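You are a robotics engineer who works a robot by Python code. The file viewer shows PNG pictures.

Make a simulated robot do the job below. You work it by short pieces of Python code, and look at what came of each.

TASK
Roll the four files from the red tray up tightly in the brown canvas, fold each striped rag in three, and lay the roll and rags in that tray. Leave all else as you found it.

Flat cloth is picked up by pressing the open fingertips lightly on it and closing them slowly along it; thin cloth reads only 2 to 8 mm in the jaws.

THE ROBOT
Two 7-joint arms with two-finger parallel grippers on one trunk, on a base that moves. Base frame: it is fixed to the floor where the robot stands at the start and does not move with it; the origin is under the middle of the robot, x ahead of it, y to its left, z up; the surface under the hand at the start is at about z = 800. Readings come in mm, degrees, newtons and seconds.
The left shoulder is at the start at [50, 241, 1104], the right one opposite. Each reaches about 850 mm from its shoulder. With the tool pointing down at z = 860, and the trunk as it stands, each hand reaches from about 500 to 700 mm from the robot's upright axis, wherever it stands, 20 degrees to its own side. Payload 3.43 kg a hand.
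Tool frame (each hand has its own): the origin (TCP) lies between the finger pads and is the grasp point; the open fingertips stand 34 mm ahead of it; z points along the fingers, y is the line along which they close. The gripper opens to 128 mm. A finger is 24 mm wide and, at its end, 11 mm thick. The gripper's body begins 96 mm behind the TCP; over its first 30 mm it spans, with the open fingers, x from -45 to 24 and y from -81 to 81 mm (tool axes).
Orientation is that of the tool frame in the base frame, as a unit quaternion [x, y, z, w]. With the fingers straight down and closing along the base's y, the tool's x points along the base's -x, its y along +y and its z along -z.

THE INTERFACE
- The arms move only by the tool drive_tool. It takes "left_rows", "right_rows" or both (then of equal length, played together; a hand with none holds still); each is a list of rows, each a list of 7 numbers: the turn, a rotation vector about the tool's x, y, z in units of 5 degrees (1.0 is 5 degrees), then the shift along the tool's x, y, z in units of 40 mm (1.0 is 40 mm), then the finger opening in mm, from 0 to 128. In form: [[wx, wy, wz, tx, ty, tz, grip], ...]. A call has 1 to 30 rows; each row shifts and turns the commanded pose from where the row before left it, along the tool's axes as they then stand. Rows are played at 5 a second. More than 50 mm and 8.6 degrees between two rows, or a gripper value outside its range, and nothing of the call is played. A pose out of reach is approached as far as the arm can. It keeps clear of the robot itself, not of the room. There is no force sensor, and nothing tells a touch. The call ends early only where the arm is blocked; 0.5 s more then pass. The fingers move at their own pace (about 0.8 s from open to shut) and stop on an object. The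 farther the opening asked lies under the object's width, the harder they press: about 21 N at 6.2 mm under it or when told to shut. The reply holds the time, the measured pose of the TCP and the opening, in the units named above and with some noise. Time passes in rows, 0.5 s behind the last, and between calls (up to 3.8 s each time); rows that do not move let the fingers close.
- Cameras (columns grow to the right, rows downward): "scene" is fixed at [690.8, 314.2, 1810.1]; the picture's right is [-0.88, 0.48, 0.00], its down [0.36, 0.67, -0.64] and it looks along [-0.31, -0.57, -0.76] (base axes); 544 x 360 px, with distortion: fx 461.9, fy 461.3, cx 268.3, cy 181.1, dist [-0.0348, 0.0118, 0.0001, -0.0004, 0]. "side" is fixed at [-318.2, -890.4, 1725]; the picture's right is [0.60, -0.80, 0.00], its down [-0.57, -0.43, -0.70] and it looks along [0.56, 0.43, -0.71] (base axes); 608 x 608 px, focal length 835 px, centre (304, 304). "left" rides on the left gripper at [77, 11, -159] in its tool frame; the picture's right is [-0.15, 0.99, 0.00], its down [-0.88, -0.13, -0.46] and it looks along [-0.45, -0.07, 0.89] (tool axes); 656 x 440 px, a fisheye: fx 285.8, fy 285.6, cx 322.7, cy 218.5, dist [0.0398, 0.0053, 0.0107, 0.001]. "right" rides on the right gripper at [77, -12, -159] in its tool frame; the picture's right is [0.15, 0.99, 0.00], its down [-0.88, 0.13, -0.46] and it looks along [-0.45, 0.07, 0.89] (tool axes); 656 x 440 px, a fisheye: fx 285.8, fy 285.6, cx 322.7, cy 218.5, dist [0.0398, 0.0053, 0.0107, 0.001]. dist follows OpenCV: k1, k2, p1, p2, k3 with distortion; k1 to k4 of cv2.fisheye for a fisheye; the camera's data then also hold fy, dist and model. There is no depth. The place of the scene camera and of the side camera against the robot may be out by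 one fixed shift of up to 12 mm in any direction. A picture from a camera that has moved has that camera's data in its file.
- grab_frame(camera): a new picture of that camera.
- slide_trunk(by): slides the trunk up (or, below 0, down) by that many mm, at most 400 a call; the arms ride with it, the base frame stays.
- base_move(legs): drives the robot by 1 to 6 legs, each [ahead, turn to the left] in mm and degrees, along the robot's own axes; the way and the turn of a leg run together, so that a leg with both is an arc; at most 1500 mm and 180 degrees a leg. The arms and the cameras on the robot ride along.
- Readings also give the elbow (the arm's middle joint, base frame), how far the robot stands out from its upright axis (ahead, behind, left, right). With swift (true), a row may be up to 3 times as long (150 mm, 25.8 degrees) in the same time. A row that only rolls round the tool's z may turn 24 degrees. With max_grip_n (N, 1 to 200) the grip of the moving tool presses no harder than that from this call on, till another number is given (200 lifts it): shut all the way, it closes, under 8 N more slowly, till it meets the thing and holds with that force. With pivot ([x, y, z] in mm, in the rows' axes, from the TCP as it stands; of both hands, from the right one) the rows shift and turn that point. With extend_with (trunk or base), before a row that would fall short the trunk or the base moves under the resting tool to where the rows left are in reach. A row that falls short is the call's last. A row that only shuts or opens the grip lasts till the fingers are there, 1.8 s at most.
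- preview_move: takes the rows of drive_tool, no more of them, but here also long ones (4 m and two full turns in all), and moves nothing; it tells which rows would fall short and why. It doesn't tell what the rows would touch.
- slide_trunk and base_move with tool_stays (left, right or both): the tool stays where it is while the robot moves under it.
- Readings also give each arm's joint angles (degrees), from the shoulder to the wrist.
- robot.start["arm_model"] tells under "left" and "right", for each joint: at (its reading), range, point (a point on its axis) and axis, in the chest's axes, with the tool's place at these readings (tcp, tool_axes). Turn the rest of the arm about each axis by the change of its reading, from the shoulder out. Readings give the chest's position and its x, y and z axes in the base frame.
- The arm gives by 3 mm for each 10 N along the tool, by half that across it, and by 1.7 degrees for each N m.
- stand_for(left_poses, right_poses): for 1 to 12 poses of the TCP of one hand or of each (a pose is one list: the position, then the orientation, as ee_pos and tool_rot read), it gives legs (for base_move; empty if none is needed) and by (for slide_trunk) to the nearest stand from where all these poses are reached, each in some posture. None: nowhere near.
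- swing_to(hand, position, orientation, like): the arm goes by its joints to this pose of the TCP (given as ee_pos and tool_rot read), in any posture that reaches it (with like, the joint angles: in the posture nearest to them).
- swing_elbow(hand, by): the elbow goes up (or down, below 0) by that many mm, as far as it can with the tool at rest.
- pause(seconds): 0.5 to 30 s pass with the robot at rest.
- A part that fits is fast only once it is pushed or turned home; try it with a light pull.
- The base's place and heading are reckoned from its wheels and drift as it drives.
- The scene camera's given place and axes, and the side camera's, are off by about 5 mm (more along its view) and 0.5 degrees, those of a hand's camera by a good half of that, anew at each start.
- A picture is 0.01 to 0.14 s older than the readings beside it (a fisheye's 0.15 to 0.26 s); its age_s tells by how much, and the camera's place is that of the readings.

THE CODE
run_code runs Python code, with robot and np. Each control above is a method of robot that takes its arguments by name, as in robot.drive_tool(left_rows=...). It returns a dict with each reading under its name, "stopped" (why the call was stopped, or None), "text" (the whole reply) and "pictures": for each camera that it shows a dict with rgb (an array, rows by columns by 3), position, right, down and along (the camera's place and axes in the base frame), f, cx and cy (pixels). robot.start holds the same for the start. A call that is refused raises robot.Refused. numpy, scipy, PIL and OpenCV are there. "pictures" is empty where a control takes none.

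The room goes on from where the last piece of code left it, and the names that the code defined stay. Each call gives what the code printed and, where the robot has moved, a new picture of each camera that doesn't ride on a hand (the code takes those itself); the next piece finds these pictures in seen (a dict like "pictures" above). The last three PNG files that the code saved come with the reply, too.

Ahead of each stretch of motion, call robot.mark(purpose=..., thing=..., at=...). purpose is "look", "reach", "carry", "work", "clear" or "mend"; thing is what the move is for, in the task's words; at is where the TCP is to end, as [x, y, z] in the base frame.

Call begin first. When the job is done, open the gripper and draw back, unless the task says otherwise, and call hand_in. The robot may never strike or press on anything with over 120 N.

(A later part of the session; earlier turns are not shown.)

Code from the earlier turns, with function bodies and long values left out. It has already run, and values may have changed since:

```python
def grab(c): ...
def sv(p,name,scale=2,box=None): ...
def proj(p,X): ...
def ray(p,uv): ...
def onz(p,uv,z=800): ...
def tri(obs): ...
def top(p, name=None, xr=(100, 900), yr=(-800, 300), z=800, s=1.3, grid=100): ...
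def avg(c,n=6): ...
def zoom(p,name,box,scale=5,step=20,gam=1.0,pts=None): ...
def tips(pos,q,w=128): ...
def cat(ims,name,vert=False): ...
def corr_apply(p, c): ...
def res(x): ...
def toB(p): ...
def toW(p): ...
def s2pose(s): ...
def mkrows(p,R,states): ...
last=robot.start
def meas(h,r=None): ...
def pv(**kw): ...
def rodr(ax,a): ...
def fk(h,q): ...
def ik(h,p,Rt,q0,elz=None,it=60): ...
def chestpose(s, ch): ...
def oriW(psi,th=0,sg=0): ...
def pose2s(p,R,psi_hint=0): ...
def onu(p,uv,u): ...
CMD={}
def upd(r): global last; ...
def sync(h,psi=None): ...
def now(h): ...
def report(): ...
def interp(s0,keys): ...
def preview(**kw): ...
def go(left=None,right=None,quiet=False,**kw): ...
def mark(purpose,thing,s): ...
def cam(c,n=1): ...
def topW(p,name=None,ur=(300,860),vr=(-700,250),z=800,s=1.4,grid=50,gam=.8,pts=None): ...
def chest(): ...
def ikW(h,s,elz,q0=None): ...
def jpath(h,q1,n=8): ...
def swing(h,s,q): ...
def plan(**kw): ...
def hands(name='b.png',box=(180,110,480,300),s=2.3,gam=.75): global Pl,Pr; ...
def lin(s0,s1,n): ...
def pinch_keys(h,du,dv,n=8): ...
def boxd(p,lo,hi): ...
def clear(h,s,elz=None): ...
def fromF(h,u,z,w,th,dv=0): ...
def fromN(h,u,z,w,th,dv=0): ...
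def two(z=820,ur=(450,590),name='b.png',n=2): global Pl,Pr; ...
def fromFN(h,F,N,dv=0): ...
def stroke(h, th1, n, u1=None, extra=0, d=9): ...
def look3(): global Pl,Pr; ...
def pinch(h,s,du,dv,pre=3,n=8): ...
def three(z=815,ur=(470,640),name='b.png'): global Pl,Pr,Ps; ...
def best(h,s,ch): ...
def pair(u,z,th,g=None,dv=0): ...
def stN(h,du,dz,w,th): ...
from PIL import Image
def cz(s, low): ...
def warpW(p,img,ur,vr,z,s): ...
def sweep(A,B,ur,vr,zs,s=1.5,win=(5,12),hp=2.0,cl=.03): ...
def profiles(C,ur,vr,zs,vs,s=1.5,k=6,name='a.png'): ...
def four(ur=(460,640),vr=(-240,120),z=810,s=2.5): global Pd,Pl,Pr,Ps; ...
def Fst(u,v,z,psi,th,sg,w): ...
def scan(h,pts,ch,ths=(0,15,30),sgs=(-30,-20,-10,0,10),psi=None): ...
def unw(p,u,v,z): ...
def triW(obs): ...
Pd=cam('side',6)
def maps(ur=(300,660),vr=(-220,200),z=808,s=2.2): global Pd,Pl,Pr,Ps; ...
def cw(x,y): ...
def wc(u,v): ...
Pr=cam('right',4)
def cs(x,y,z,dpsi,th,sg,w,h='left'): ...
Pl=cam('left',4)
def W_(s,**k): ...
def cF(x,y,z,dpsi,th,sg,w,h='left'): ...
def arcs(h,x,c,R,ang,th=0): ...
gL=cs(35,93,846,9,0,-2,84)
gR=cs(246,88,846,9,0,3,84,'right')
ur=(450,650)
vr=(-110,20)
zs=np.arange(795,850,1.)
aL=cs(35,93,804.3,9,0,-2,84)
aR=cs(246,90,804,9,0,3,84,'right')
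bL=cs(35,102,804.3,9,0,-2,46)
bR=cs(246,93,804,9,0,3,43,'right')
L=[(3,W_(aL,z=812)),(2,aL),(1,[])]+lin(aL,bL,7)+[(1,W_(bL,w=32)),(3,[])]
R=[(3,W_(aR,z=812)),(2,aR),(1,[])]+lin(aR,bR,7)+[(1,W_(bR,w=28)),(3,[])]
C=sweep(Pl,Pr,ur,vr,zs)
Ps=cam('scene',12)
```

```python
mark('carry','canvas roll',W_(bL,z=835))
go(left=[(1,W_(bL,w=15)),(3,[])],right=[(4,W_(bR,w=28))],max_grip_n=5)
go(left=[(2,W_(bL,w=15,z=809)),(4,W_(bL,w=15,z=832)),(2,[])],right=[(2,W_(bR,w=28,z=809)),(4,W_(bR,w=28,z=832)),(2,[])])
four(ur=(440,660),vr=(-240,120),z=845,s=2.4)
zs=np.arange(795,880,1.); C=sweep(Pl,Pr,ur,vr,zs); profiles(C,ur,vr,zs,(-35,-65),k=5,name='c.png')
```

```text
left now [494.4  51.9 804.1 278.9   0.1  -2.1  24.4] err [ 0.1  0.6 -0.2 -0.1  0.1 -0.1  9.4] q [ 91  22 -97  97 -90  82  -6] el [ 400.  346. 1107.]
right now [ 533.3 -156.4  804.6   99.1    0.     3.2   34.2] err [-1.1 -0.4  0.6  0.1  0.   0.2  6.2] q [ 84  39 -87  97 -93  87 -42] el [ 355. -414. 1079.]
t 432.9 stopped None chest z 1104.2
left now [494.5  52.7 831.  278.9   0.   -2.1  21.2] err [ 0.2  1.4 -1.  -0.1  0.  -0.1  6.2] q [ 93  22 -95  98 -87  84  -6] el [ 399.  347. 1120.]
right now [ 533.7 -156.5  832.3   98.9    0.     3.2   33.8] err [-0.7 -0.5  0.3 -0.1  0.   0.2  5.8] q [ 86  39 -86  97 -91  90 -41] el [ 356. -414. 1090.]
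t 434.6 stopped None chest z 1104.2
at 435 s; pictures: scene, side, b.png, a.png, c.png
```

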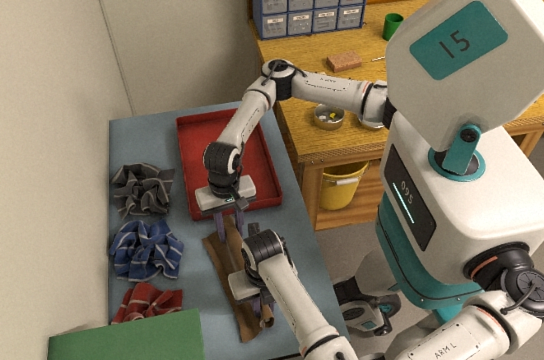

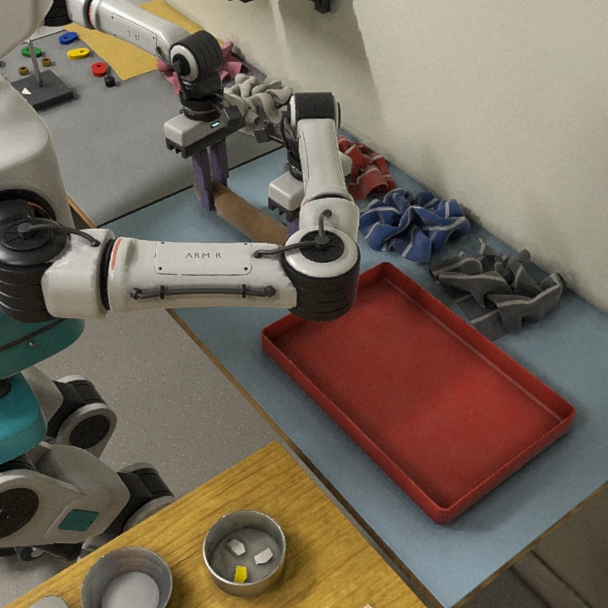

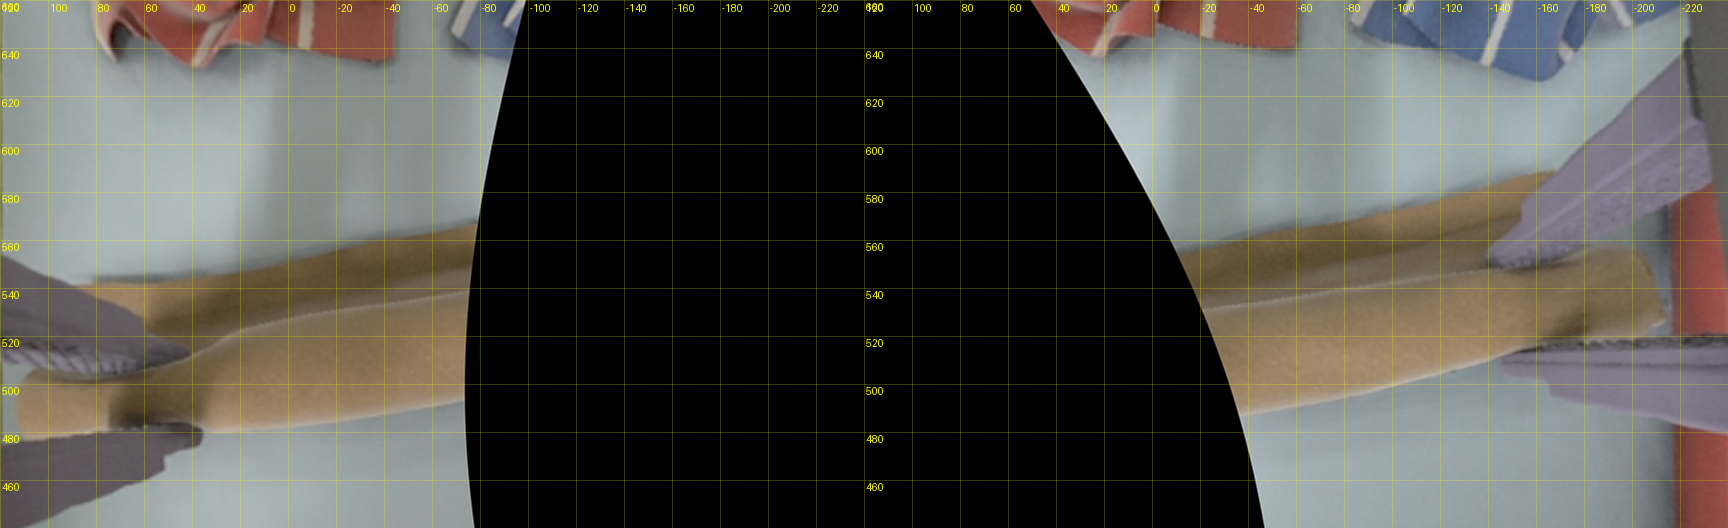

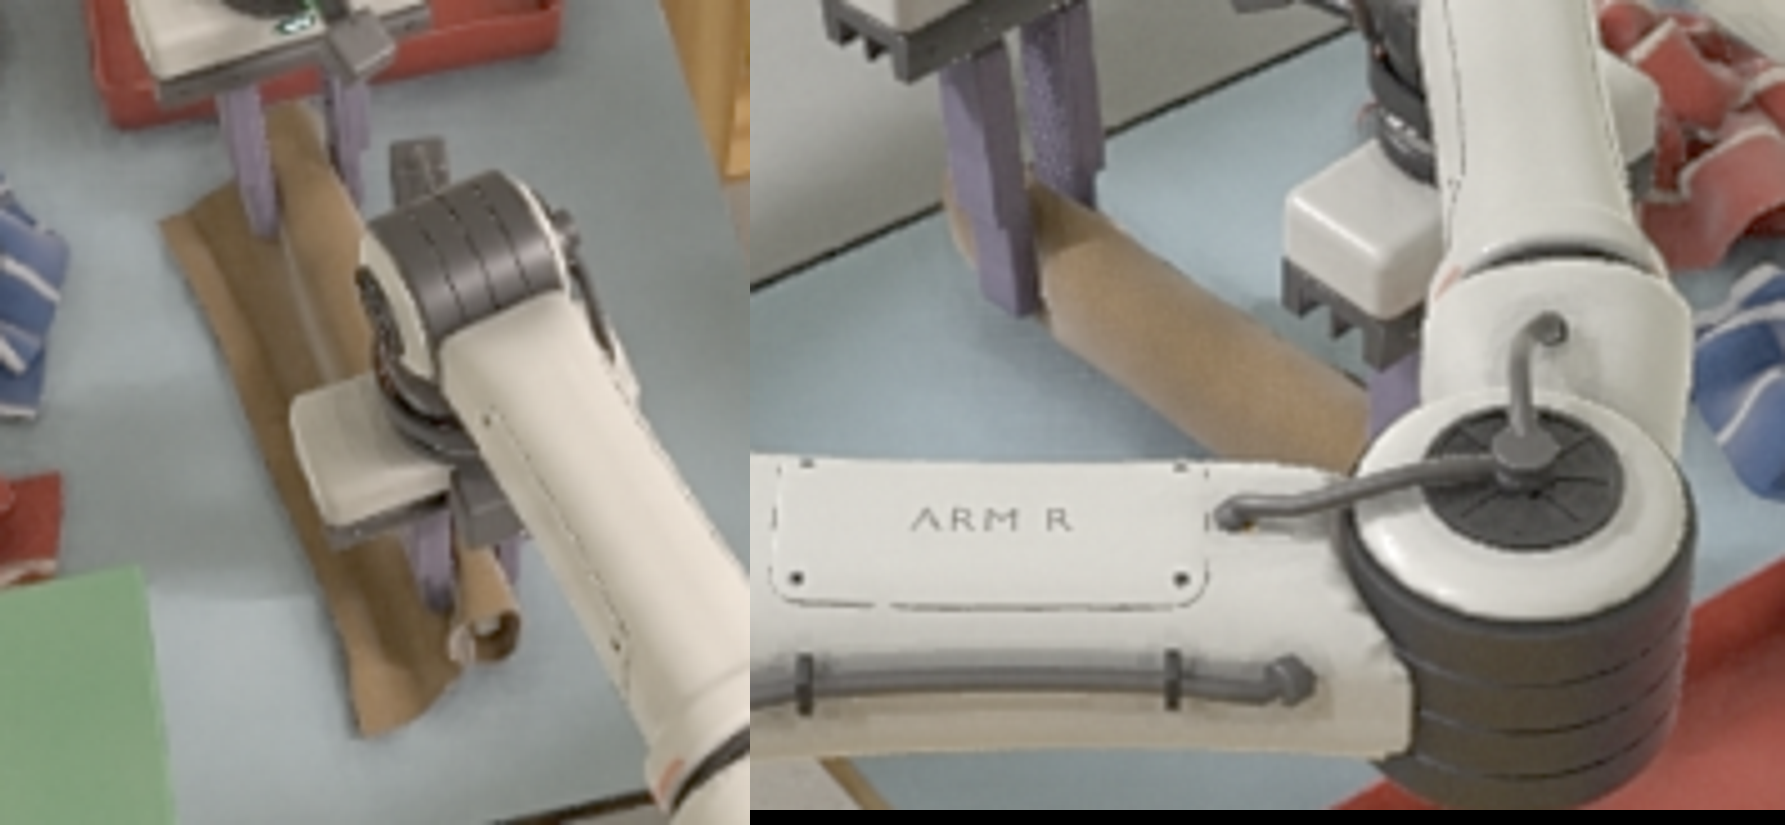

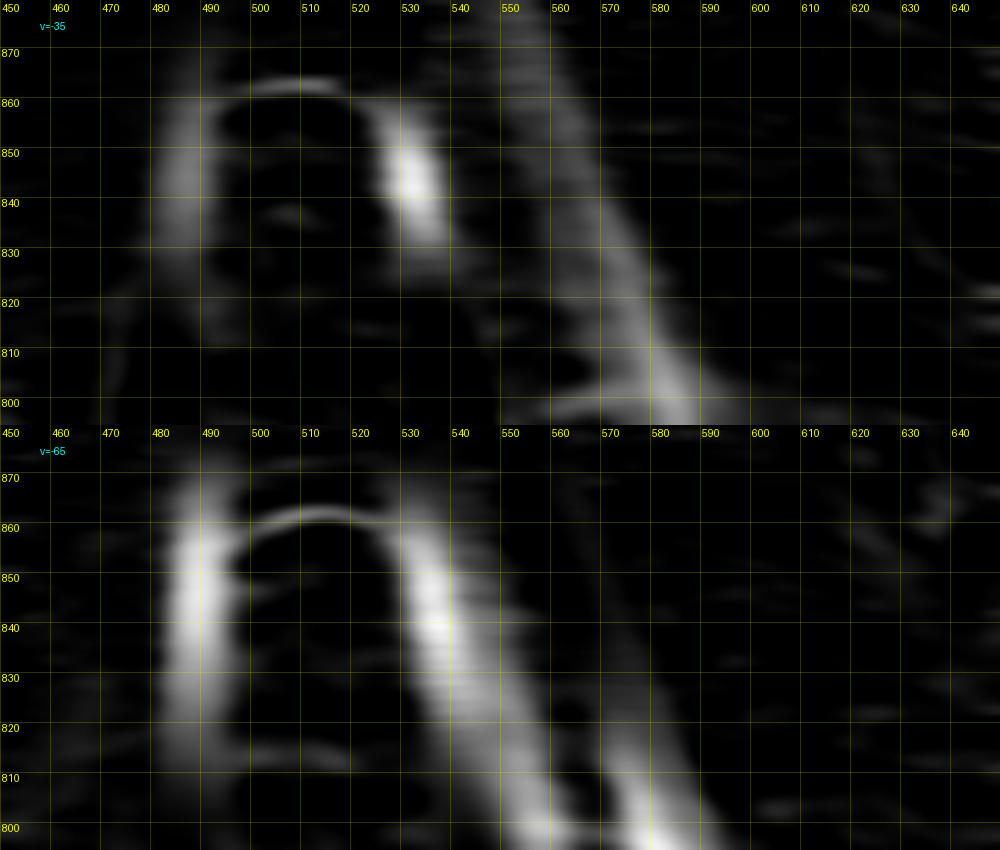

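```python
Ps=cam('scene',12);Pd=cam('side',10)
cat([zoom(Ps,None,(232,300,288,350),14,0,.55),zoom(Pd,None,(180,165,290,255),8,0,.6)],'a.png')
print({k:v for k,v in last.items() if k not in('text','pictures')})
```

```text
{'stopped': None, 't': 434.6, 'left_ee_pos': [490.2, -84.5, 865.0], 'left_tool_rot': [-0.662, 0.749, -0.01, -0.015], 'left_gripper_width': 21.2, 'left_joint angles': [93.3, 22.2, -94.7, 97.6, -86.9, 84.2, -5.8], 'left_elbow': [479.0, 224.0, 1120.0], 'right_ee_pos': [469.3, -299.4, 866.2], 'right_tool_rot': [0.749, 0.662, 0.024, -0.015], 'right_gripper_width': 33.8, 'right_joint angles': [86.5, 39.3, -85.8, 97.1, -90.7, 89.6, -41.4], 'right_elbow': [228.0, -496.0, 1090.0], "left joints allow a turn about the tool's z of": [160.0, -180.0], "right joints allow a turn about the tool's z of": [210.0, -130.0], 'trunk travel left (down, up)': [-275.0, 126.0], 'robot x, y, heading': [55.0, -6.7, -16.0], 'stands out': [550.0, 280.0, 400.0, 480.0], 'chest position': [54.6, -7.2, 1104.2], 'chest axes': [[0.9609, -0.2771, -0.0002], [0.2771, 0.9609, 0.0], [0.0002, -0.0001, 1.0]]}
at 435 s; pictures: a.png
```

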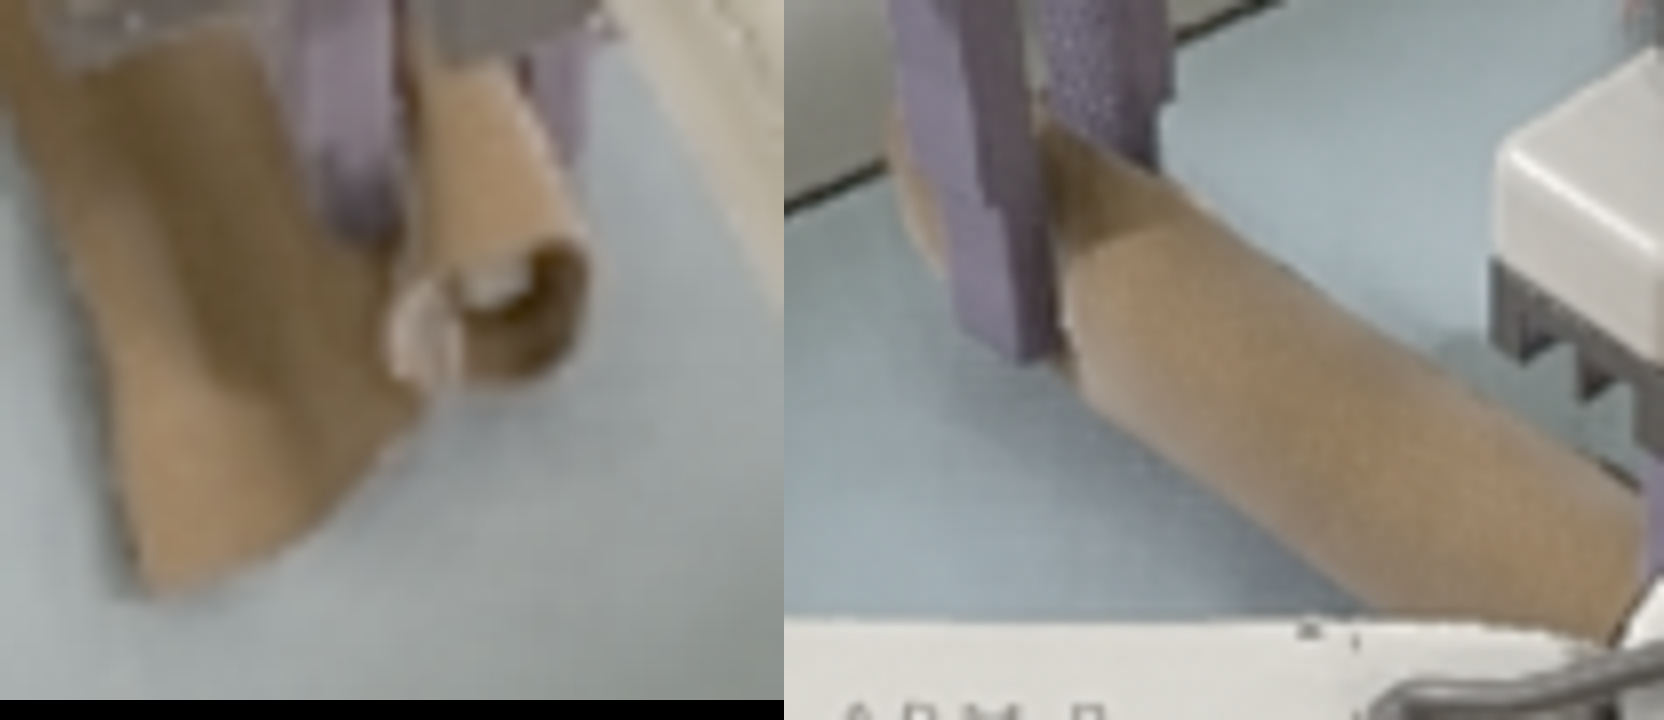

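```python
import time
t0=time.time()
for hd in (-22,-30):
    ch=(54,8.5,1104,hd)
    print('heading',hd)
    for h,pts in (('left',[(355,-328,865),(440,-328,812),(666,90,802),(684,-288,802),(600,-290,1110),(500,-290,1010),(600,-290,830)]),('right',[(355,-539,865),(440,-539,812),(667,-50,802),(697,-273,802),(654,-447,802),(600,-575,1110),(500,-575,1010),(600,-575,910),(500,-575,830)])):
        for x in scan(h,pts,ch,ths=(0,15,30,42),sgs=(-25,-12,0,12)): print('  ',h,x)
print(time.time()-t0)
```

```text
heading -22
   left ((355, -328, 865), 0, -25, (20, np.float64(0.0), 2))
   left ((440, -328, 812), 0, -25, (24, np.float64(0.0), 2))
   left ((666, 90, 802), 0, 0, (35, np.float64(0.0), 6))
   left ((684, -288, 802), 15, -25, (24, np.float64(0.0), 2))
   left ((600, -290, 1110), 30, -25, (21, np.float64(0.0), 6))
   left ((500, -290, 1010), 0, -25, (29, np.float64(0.0), 2))
   left ((600, -290, 830), 15, -12, (19, np.float64(0.0), 2))
   right ((355, -539, 865), 0, 0, (29, np.float64(0.0), 3))
   right ((440, -539, 812), 0, 0, (34, np.float64(0.0), 6))
   right ((667, -50, 802), 30, 12, (18, np.float64(0.0), 2))
   right ((697, -273, 802), 30, 0, (32, np.float64(0.0), 2))
   right ((654, -447, 802), 15, -12, (29, np.float64(0.0), 4))
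   right ((600, -575, 1110), 30, -12, (19, np.float64(0.0), 6))
   right ((500, -575, 1010), 15, 0, (19, np.float64(0.0), 6))
   right ((600, -575, 910), 15, -12, (30, np.float64(0.0), 4))
   right ((500, -575, 830), 0, 0, (30, np.float64(0.0), 4))
heading -30
   left ((355, -328, 865), 0, -12, (20, np.float64(0.0), 2))
   left ((440, -328, 812), 0, -12, (24, np.float64(0.0), 2))
   left ((666, 90, 802), 0, 0, (35, np.float64(0.0), 6))
   left ((684, -288, 802), 15, -12, (27, np.float64(0.0), 2))
   left ((600, -290, 1110), 30, -25, (18, np.float64(0.0), 6))
   left ((500, -290, 1010), 0, -25, (33, np.float64(0.0), 6))
   left ((600, -290, 830), 0, -12, (29, np.float64(0.0), 2))
   right ((355, -539, 865), 0, 0, (31, np.float64(0.0), 6))
   right ((440, -539, 812), 0, 0, (34, np.float64(0.0), 6))
   right ((667, -50, 802), 42, 12, (12, np.float64(0.0), 2))
   right ((697, -273, 802), 42, 0, (27, np.float64(0.0), 2))
   right ((654, -447, 802), 30, 0, (34, np.float64(0.0), 2))
   right ((600, -575, 1110), 42, 0, (27, np.float64(0.0), 4))
   right ((500, -575, 1010), 15, -12, (21, np.float64(0.0), 6))
   right ((600, -575, 910), 30, 0, (26, np.float64(0.0), 4))
   right ((500, -575, 830), 0, -12, (28, np.float64(0.0), 4))
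17.305803775787354
at 435 s; pictures: none, as the robot has not moved
```

```python
# roll silhouettes in the side camera: height of the sight line where it passes the roll's axis
for px in [(217.6,215),(236,229),(254.5,241.9),(227,186.9),(255,206),(282,222.5)]:
    P=np.array([toW(onz(Pd,px,z)) for z in np.arange(780,900,1.)]).reshape(-1,3)
    a=np.array([494.4,52.5,845]); b=np.array([533.7,-156.5,845]); e=(b-a)/np.linalg.norm(b-a)
    d=(P-a)-np.outer((P-a)@e,e); i=np.linalg.norm(d,axis=1).argmin(); print(px,P[i].round(),d[i].round(1))
cat([zoom(Ps,None,(160,80,380,230),4,20,.7),zoom(Pd,None,(200,240,600,600),2,20,.7)],'a.png')
```

```text
(217.6, 215) [481.  23. 830.] [-18.3  -3.4 -15. ]
(236, 229) [487. -24. 828.] [-21.4  -4.  -17. ]
(254.5, 241.9) [493. -69. 827.] [-23.2  -4.4 -18. ]
(227, 186.9) [516.  42. 861.] [18.6  3.5 16. ]
(255, 206) [525. -26. 859.] [15.5  2.9 14. ]
(282, 222.5) [536. -87. 858.] [15.3  2.9 13. ]
at 435 s; pictures: a.png
```

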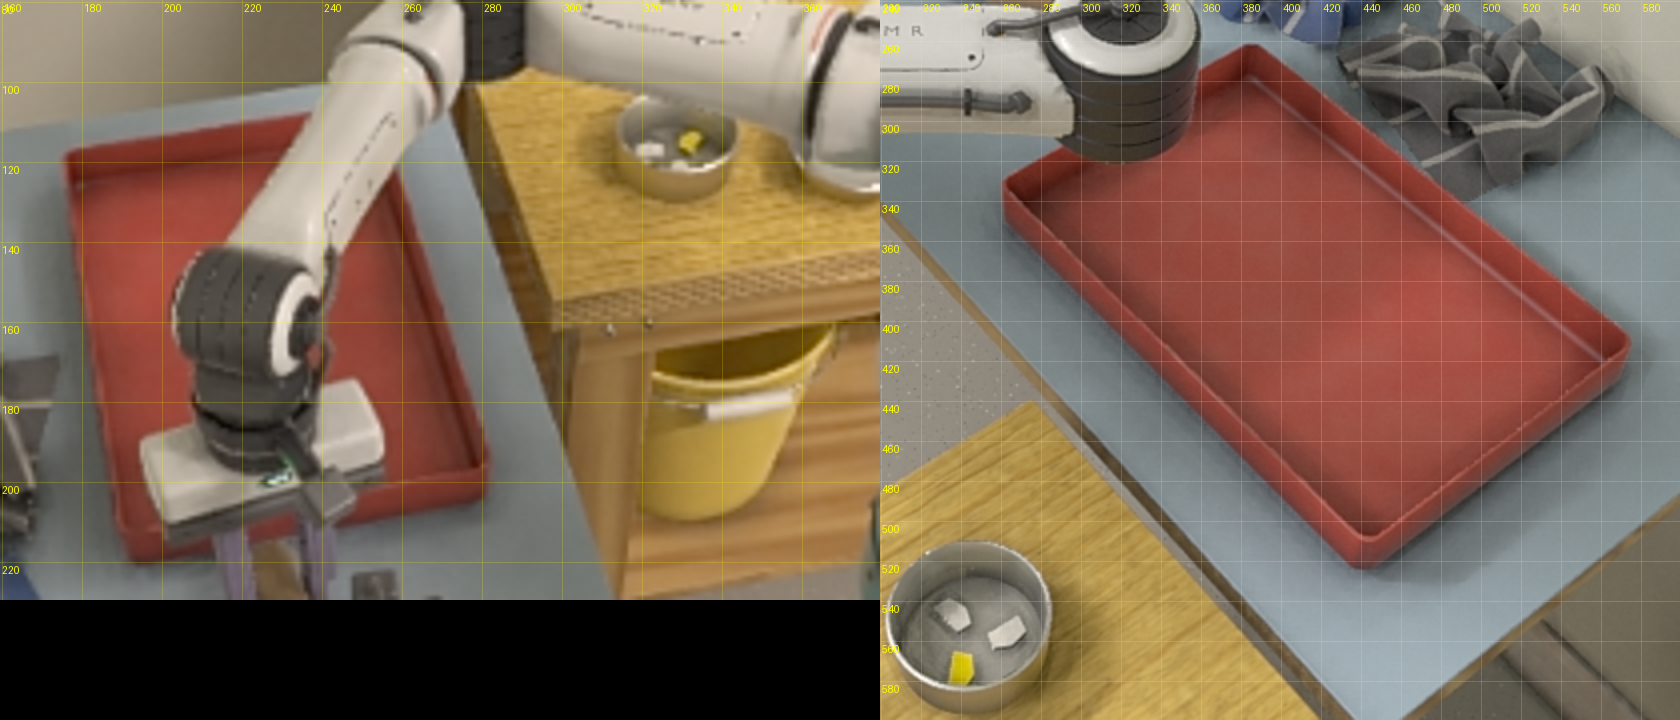

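```python
for n,a,b in [('wood corner',(297.5,155),(275.5,439.5)),('rim near-left',(281,195.5),(260.5,331)),('rim far-right',(175.5,117.5),(574,409)),('rim far-left',(188,212),(385,261))]:
    X,e=tri([(Ps,a),(Pd,b)]); print(n,toW(X).round(),e)
print(toW(onz(Pd,(441,509),841)).round())
HD=-26.
def preT(s,hd=HD):
    c=np.array([54.,8.5]); a=np.radians(-hd); Rm=np.array([[np.cos(a),-np.sin(a)],[np.sin(a),np.cos(a)]])
    s=list(s); p=c+Rm@(np.array(s[:2])-c); s[0],s[1]=p; s[3]-=hd; return s
def rollpose(uc,vc,z,ang,sgl=-7,sgr=1,dz=0):
    a=np.radians(ang); e=np.array([np.sin(a),-np.cos(a)]); c=np.array([uc,vc]); D=211.2/2
    off=np.array([np.cos(a),np.sin(a)])*3.5
    pl=c-D*e-off; pr=c+D*e+off
    return [pl[0],pl[1],z,270+ang,0,sgl,15],[pr[0],pr[1],z+dz,90+ang,0,sgr,28]
c0=(np.array(CMD['left'][:2])+np.array(CMD['right'][:2]))/2; print(c0,rollpose(*c0,832,9),CMD)
for q in [(335,-420,900,0),(335,-420,855,0),(435,-420,855,0),(425,-420,812,0)]:
    l,r=rollpose(*q); print(q,best('left',l,(54,8.5,1104,HD))[:3],best('right',r,(54,8.5,1104,HD))[:3],np.round(preT(l)),np.round(preT(r)))
```

```text
wood corner [ 296. -403.  819.] [0.0, 0.0]
rim near-left [ 382. -249.  841.] [1.0, 1.0]
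rim far-right [ 630. -615.  842.] [1.1, 1.1]
rim far-left [ 627. -244.  841.] [4.3, 4.3]
[ 386. -617.  841.]
[514.338 -52.368] ([np.float64(494.36178688559204), np.float64(51.38422175171939), 832, 279, 0, -7, 15], [np.float64(534.3145642862548), np.float64(-156.1205145266921), 832, 99, 0, 1, 28]) {'left': array([494.294,  51.308, 832.   , 279.   ,   0.   ,  -2.   ,  15.   ]), 'right': array([ 534.383, -156.044,  832.   ,   99.   ,    0.   ,    3.   ,   28.   ])}
(335, -420, 900, 0) (12, np.float64(0.0), 2) (25, np.float64(0.0), 6) [ 445. -160.  900.  296.    0.   -7.   15.] [ 544. -347.  900.  116.    0.    1.   28.]
(335, -420, 855, 0) (12, np.float64(0.0), 2) (30, np.float64(0.0), 3) [ 445. -160.  855.  296.    0.   -7.   15.] [ 544. -347.  855.  116.    0.    1.   28.]
(435, -420, 855, 0) (16, np.float64(0.0), 2) (32, np.float64(0.0), 3) [ 535. -116.  855.  296.    0.   -7.   15.] [ 634. -303.  855.  116.    0.    1.   28.]
(425, -420, 812, 0) (16, np.float64(0.0), 2) (34, np.float64(0.0), 6) [ 526. -121.  812.  296.    0.   -7.   15.] [ 625. -307.  812.  116.    0.    1.   28.]
at 435 s; pictures: none, as the robot has not moved
```

```python
l,r=rollpose(335,-420,900,0); l,r=preT(l),preT(r); c1=(np.array(l[:2])+np.array(r[:2]))/2
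K=[]
for n,f,z in [(2,0,850),(2,.05,880),(2,.22,898),(2,.48,902),(2,.74,902),(2,.93,901),(2,1,900)]:
    c=c0+(c1-c0)*f; K.append((n,rollpose(c[0],c[1],z,9+17*f,-2-5*f,3-2*f)))
L=[(n,k[0]) for n,k in K]+[(1,[])]; R=[(n,k[1]) for n,k in K]+[(1,[])]
preview(left=L,right=R)
mark('carry','canvas roll',rollpose(425,-420,812,0)[1])
go(left=L,right=R,max_grip_n=5)
Ps=cam('scene',6);Pd=cam('side',6);Pl=cam('left',3);Pr=cam('right',3)
cat([Image.fromarray(np.uint8(Pl['rgb'])),Image.fromarray(np.uint8(Pr['rgb']))],'b.png',False)
cat([zoom(Ps,None,(170,120,320,300),5,0,.6),zoom(Pd,None,(200,180,430,380),4.5,0,.6)],'a.png')
```

```text
15 rows: ['every row is in reach']
left now [ 445.3 -158.5  898.8  295.8    0.3   -7.    20.2] err [ 0.4  1.6 -1.2 -0.2  0.3 -0.   5.2] q [100 -11 -89  75 -80  84  21] el [ 401.  172. 1156.]
right now [ 542.6 -347.3  899.9  116.    -0.     1.    33.8] err [-1.3 -0.5 -0.1 -0.  -0.   0.   5.8] q [ 93  59 -82  90 -87 100 -84] el [ 281. -489. 1116.]
t 437.7 stopped None chest z 1102.5
at 438 s; pictures: scene, side, b.png, a.png
```

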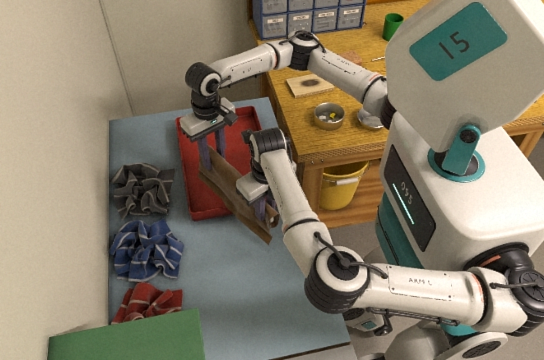

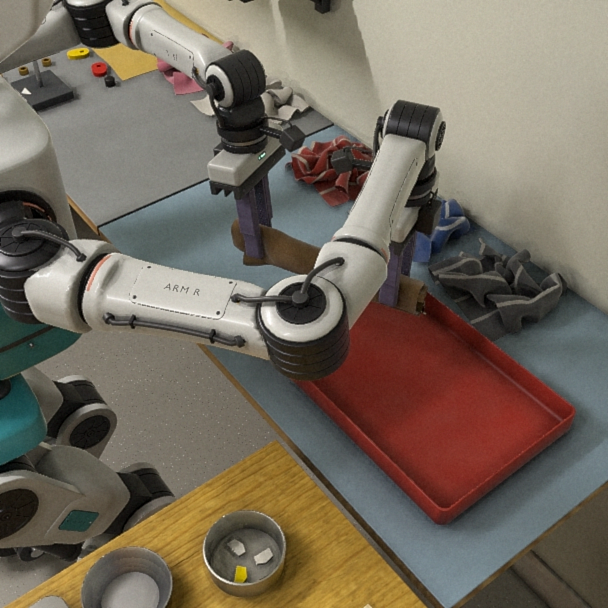

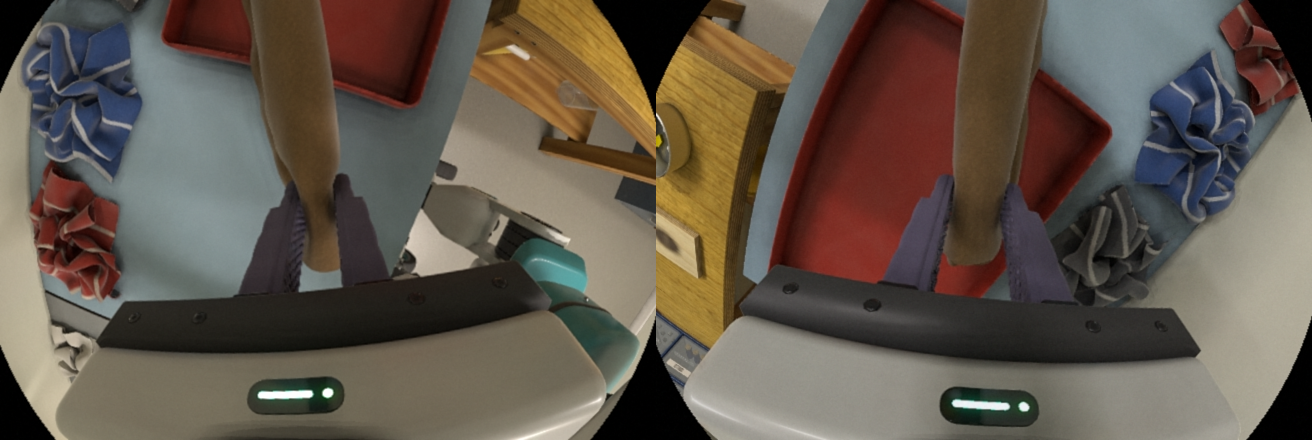

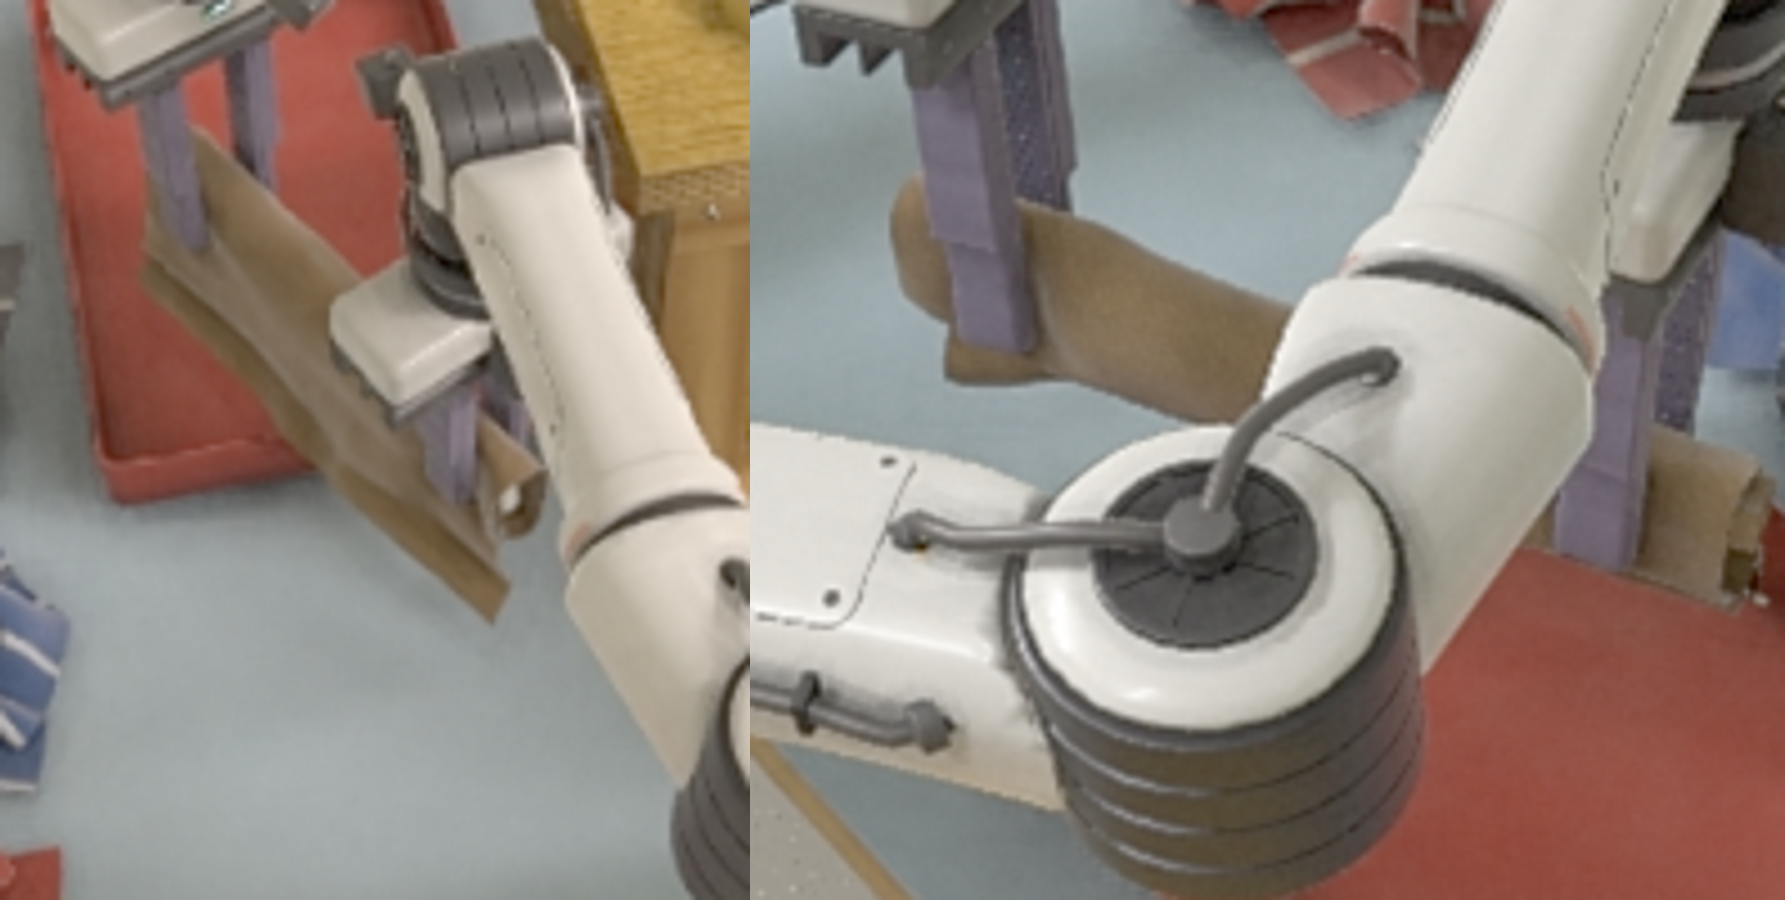

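```python
r=upd(robot.base_move(legs=[[0,HD]])); print(r['text'][:400])
sync('left',270); sync('right',90); report(); print(last['robot x, y, heading'], toW(last['chest position']))
Ps=cam('scene',6);Pd=cam('side',6);Pl=cam('left',3);Pr=cam('right',3)
cat([topW(p,None,ur=(280,660),vr=(-640,-220),z=841,s=2,grid=20,gam=.6) for p in(Pl,Pr)],'b.png',False)
cat([zoom(Ps,None,(200,80,350,260),5,0,.6),zoom(Pd,None,(220,280,450,520),3.7,0,.6)],'a.png')
```

```text
t: 443.9
left_ee_pos: [238.8, -388.0, 932.5]
left_tool_rot: [-0.602, 0.796, -0.014, -0.06]
left_gripper_width: 20.4
left_joint angles: [100.1, -10.5, -89.3, 74.7, -79.8, 84.4, 21.3]
left_elbow: [423.0, -115.0, 1156.0]
right_ee_pos: [182.9, -597.5, 933.9]
right_tool_rot: [0.797, 0.604, 0.009, -0.001]
right_gripper_width: 33.8
right_joint angles: [93.4, 58.9, -82.5, 90.2, -87.4, 99.8, -84.3]
right_e
left now [ 334.8 -311.   898.8  270.    -2.9   -6.5   20.4] err [0.  0.  0.  0.  0.  0.  5.4] q [100 -10 -89  75 -80  84  21] el [ 438.    6. 1156.]
right now [ 340.8 -523.4  899.9   90.3    0.5    0.9   33.8] err [0.  0.  0.  0.  0.  0.  5.8] q [ 93  59 -82  90 -87 100 -84] el [  43. -537. 1116.]
t 443.9 stopped None chest z 1102.5
[55.7, -8.6, -41.7] [  54.305    7.977 1102.5  ]
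at 444 s; pictures: scene, side, b.png, a.png
```

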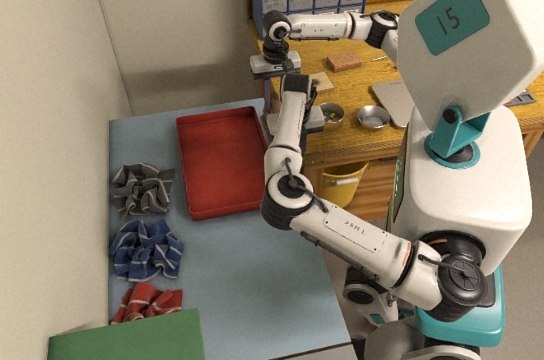

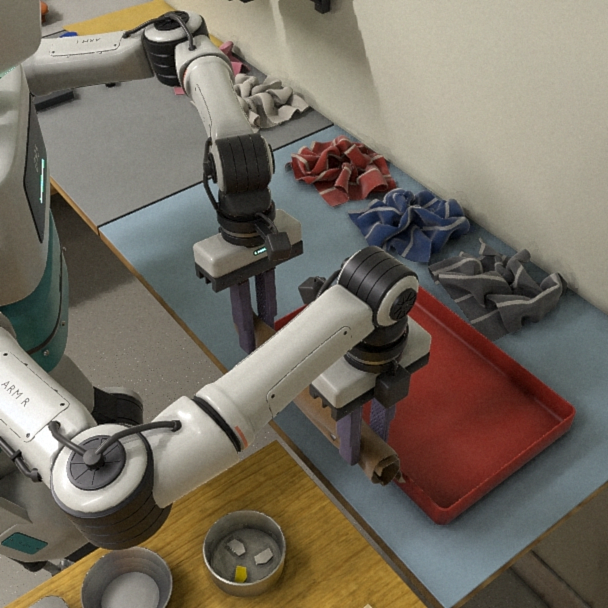

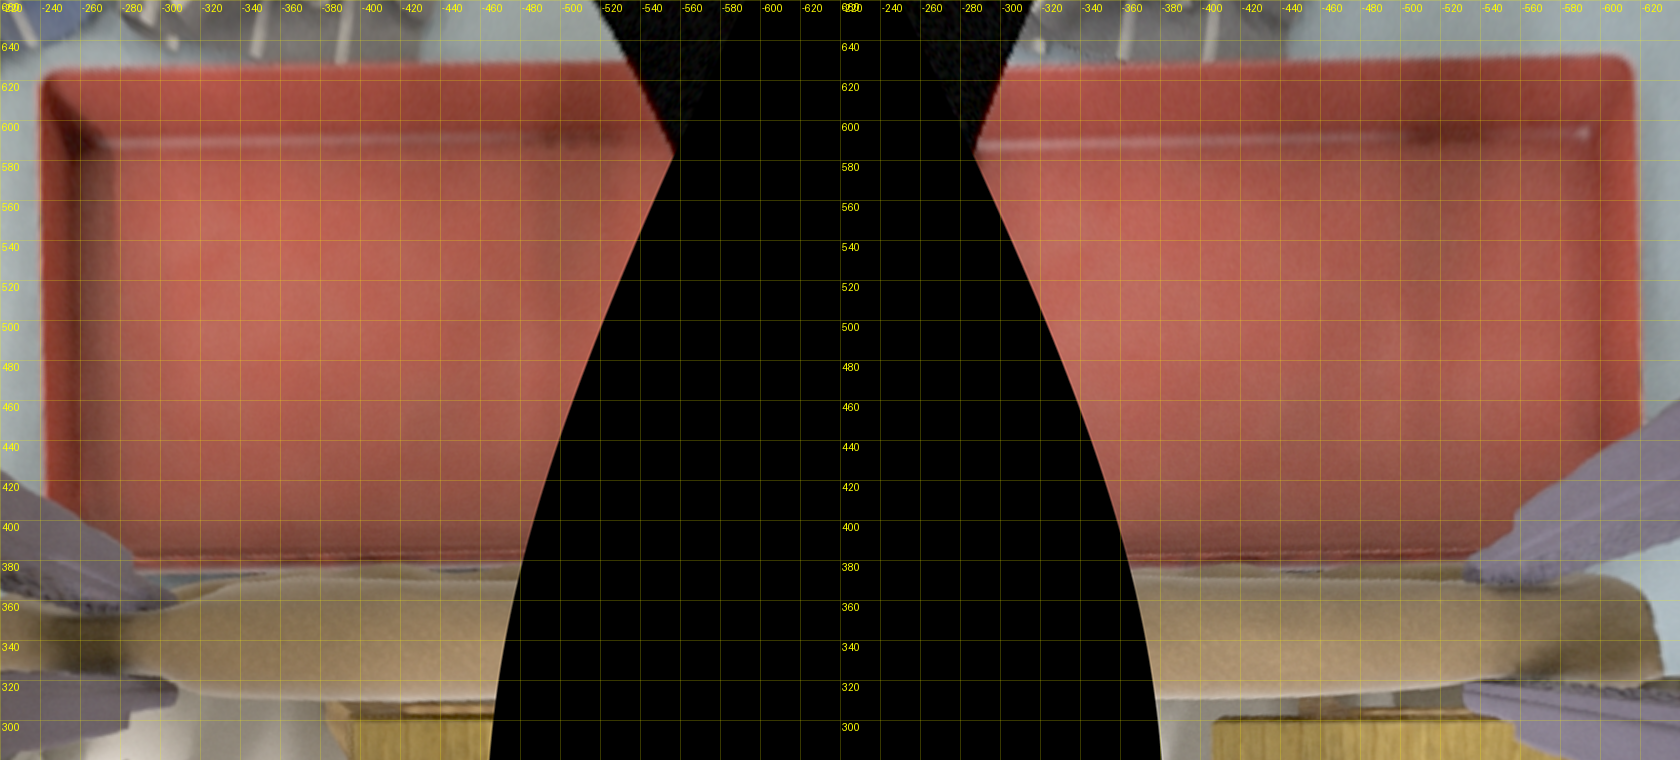

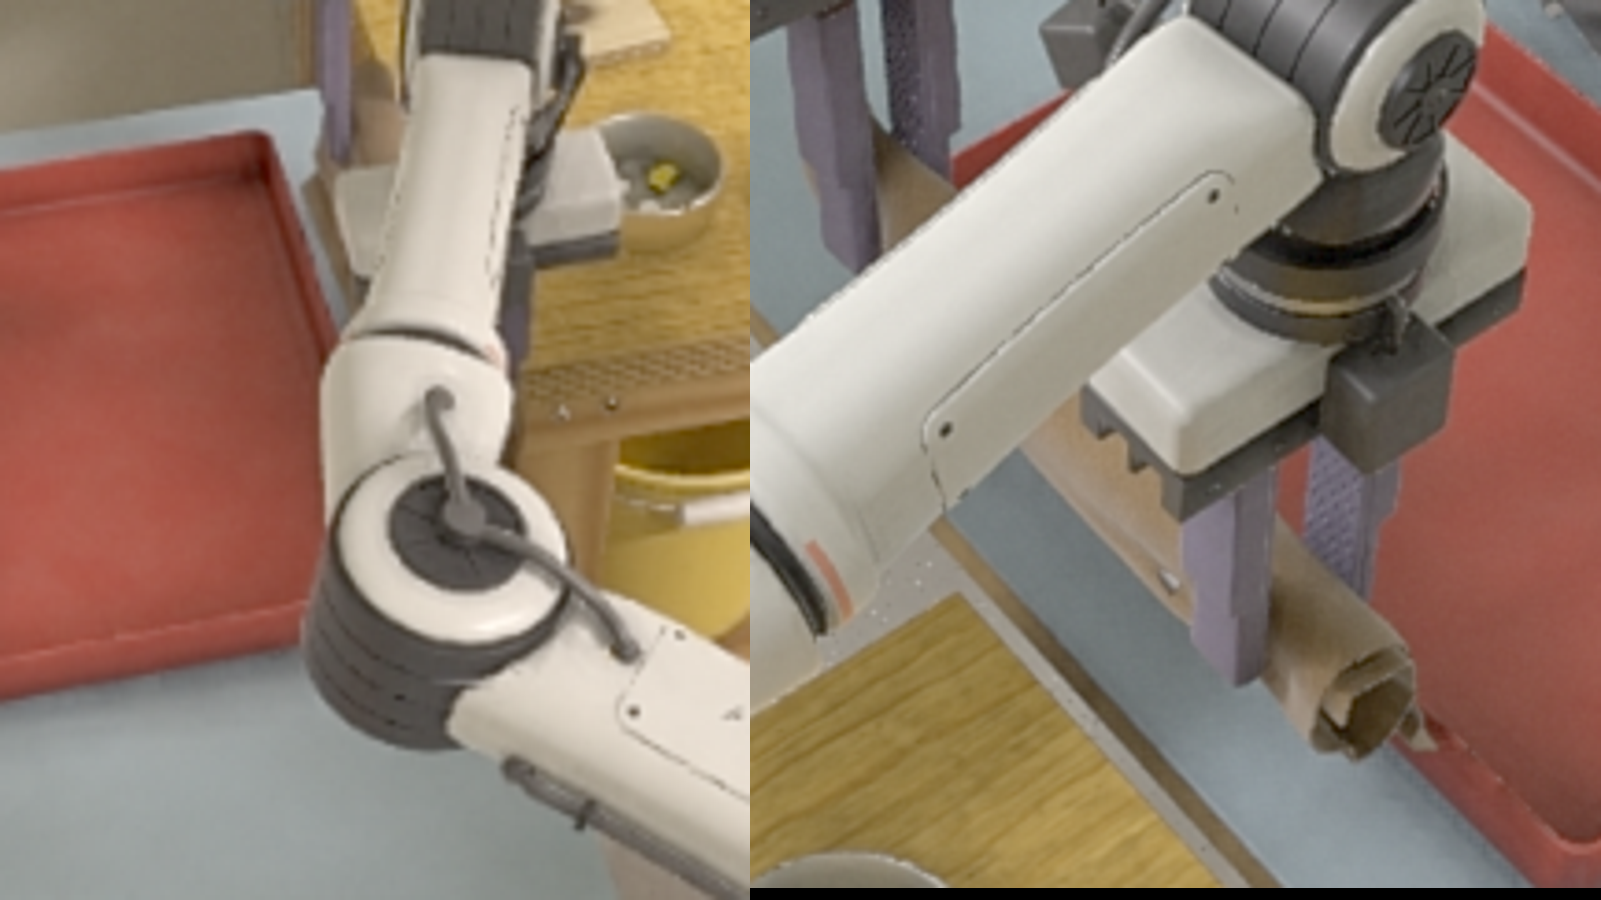

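```python
Pd=cam('side',20)
cat([zoom(Pd,None,(300,400,410,495),9,10,.7),zoom(Pr,None,(230,0,430,290),3,0,.6)],'a.png')
px=(333.5,436.7)
print([toW(onz(Pd,px,z)).round() for z in (890,900,910,920)])
```

```text
[array([ 326., -485.,  890.]), array([ 322., -490.,  900.]), array([ 317., -496.,  910.]), array([ 312., -501.,  920.])]
at 444 s; pictures: a.png
```

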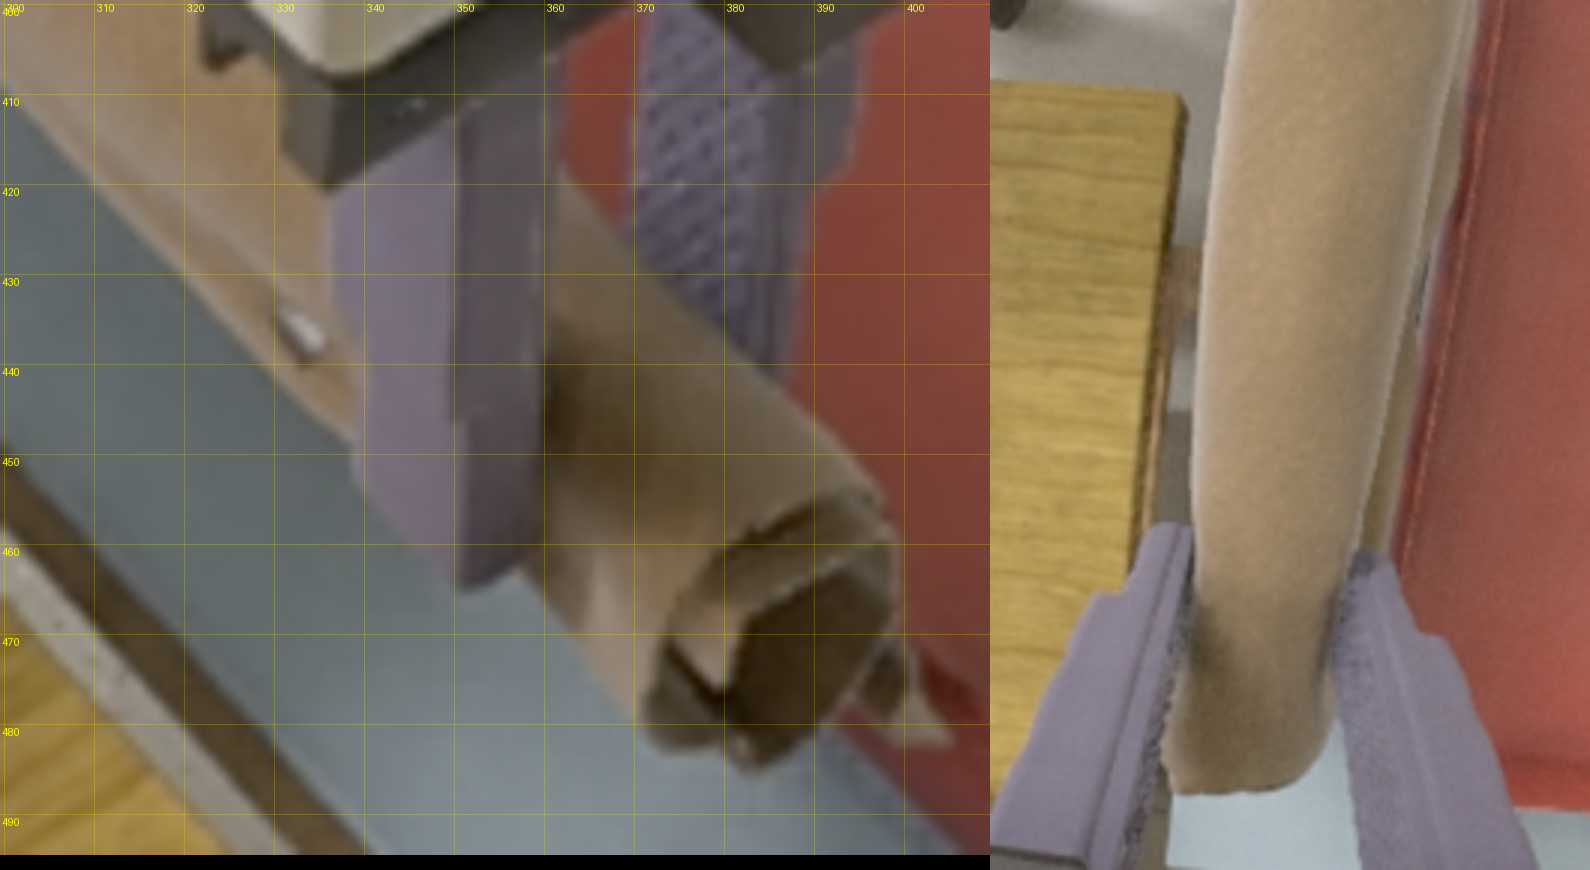

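```python
Ps=cam('scene',12)
zoom(Ps,'a.png',(245,80,305,150),12,10,.6)
X,e=tri([(Ps,(260.5,117.5)),(Pd,(405,482))]); print(toW(X).round(),e)
L0=CMD['left'].copy(); R0=CMD['right'].copy(); print(L0,R0)
def wp(uc,zc,th,dv=0,ang=1.):
    t=np.radians(th); out=[]
    for s,sgn in((L0,-1),(R0,1)):
        s=s.copy(); s[0]=uc+sgn*(3+105.6*np.radians(ang))+11*np.sin(t); s[1]+=dv; s[2]=zc-11*np.cos(t)+sgn*.5; s[4]+=th; s[3]+=ang; out.append(list(s))
    return out
K=[(2,wp(341,900,-10,-3,.3)),(2,wp(352,885,-20,-6,.6)),(2,wp(370,872,-27,-9)),(2,wp(392,869,-29,-9)),(2,wp(413,868,-29,-9)),(1,wp(419,861,-29,-9)),(2,wp(419,845,-29,-9))]
L=[(n,k[0]) for n,k in K]+[(2,[])]; R=[(n,k[1]) for n,k in K]+[(2,[])]
preview(left=L,right=R)
print(best('left',L[-2][1],(54,8,1103,-25.7)),best('right',R[-2][1],(54,8,1103,-25.7)))
```

```text
[ 375. -563.  841.] [1.7, 1.7]
[ 334.811 -310.975  898.758  270.038   -2.86    -6.463   15.   ] [ 340.821 -523.409  899.906   90.309    0.527    0.894   28.   ]
15 rows: ['right hand would fall short: row 9, 10, 11 (row 9: joint 6 at its end (1 is at the shoulder); short by 7.0 mm and 0.0 degrees; no clear posture reaches the last pose from here; it does with the base 100.0 mm ahead and 0.0 to the left; it does with the tool turned by [-8.0, -29.0, -1.0] degrees about the base axes; with extend_with the robot looks for a place from which the rows are in reach)']
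(6, np.float64(0.0), 2, -20, [86, -17, -92, 25, -59, 92, -20]) (-19, np.float64(15.7), 6, -60, [79, 3, 1, 17, 165, 118, -125])
at 444 s; pictures: scene, side, a.png
```

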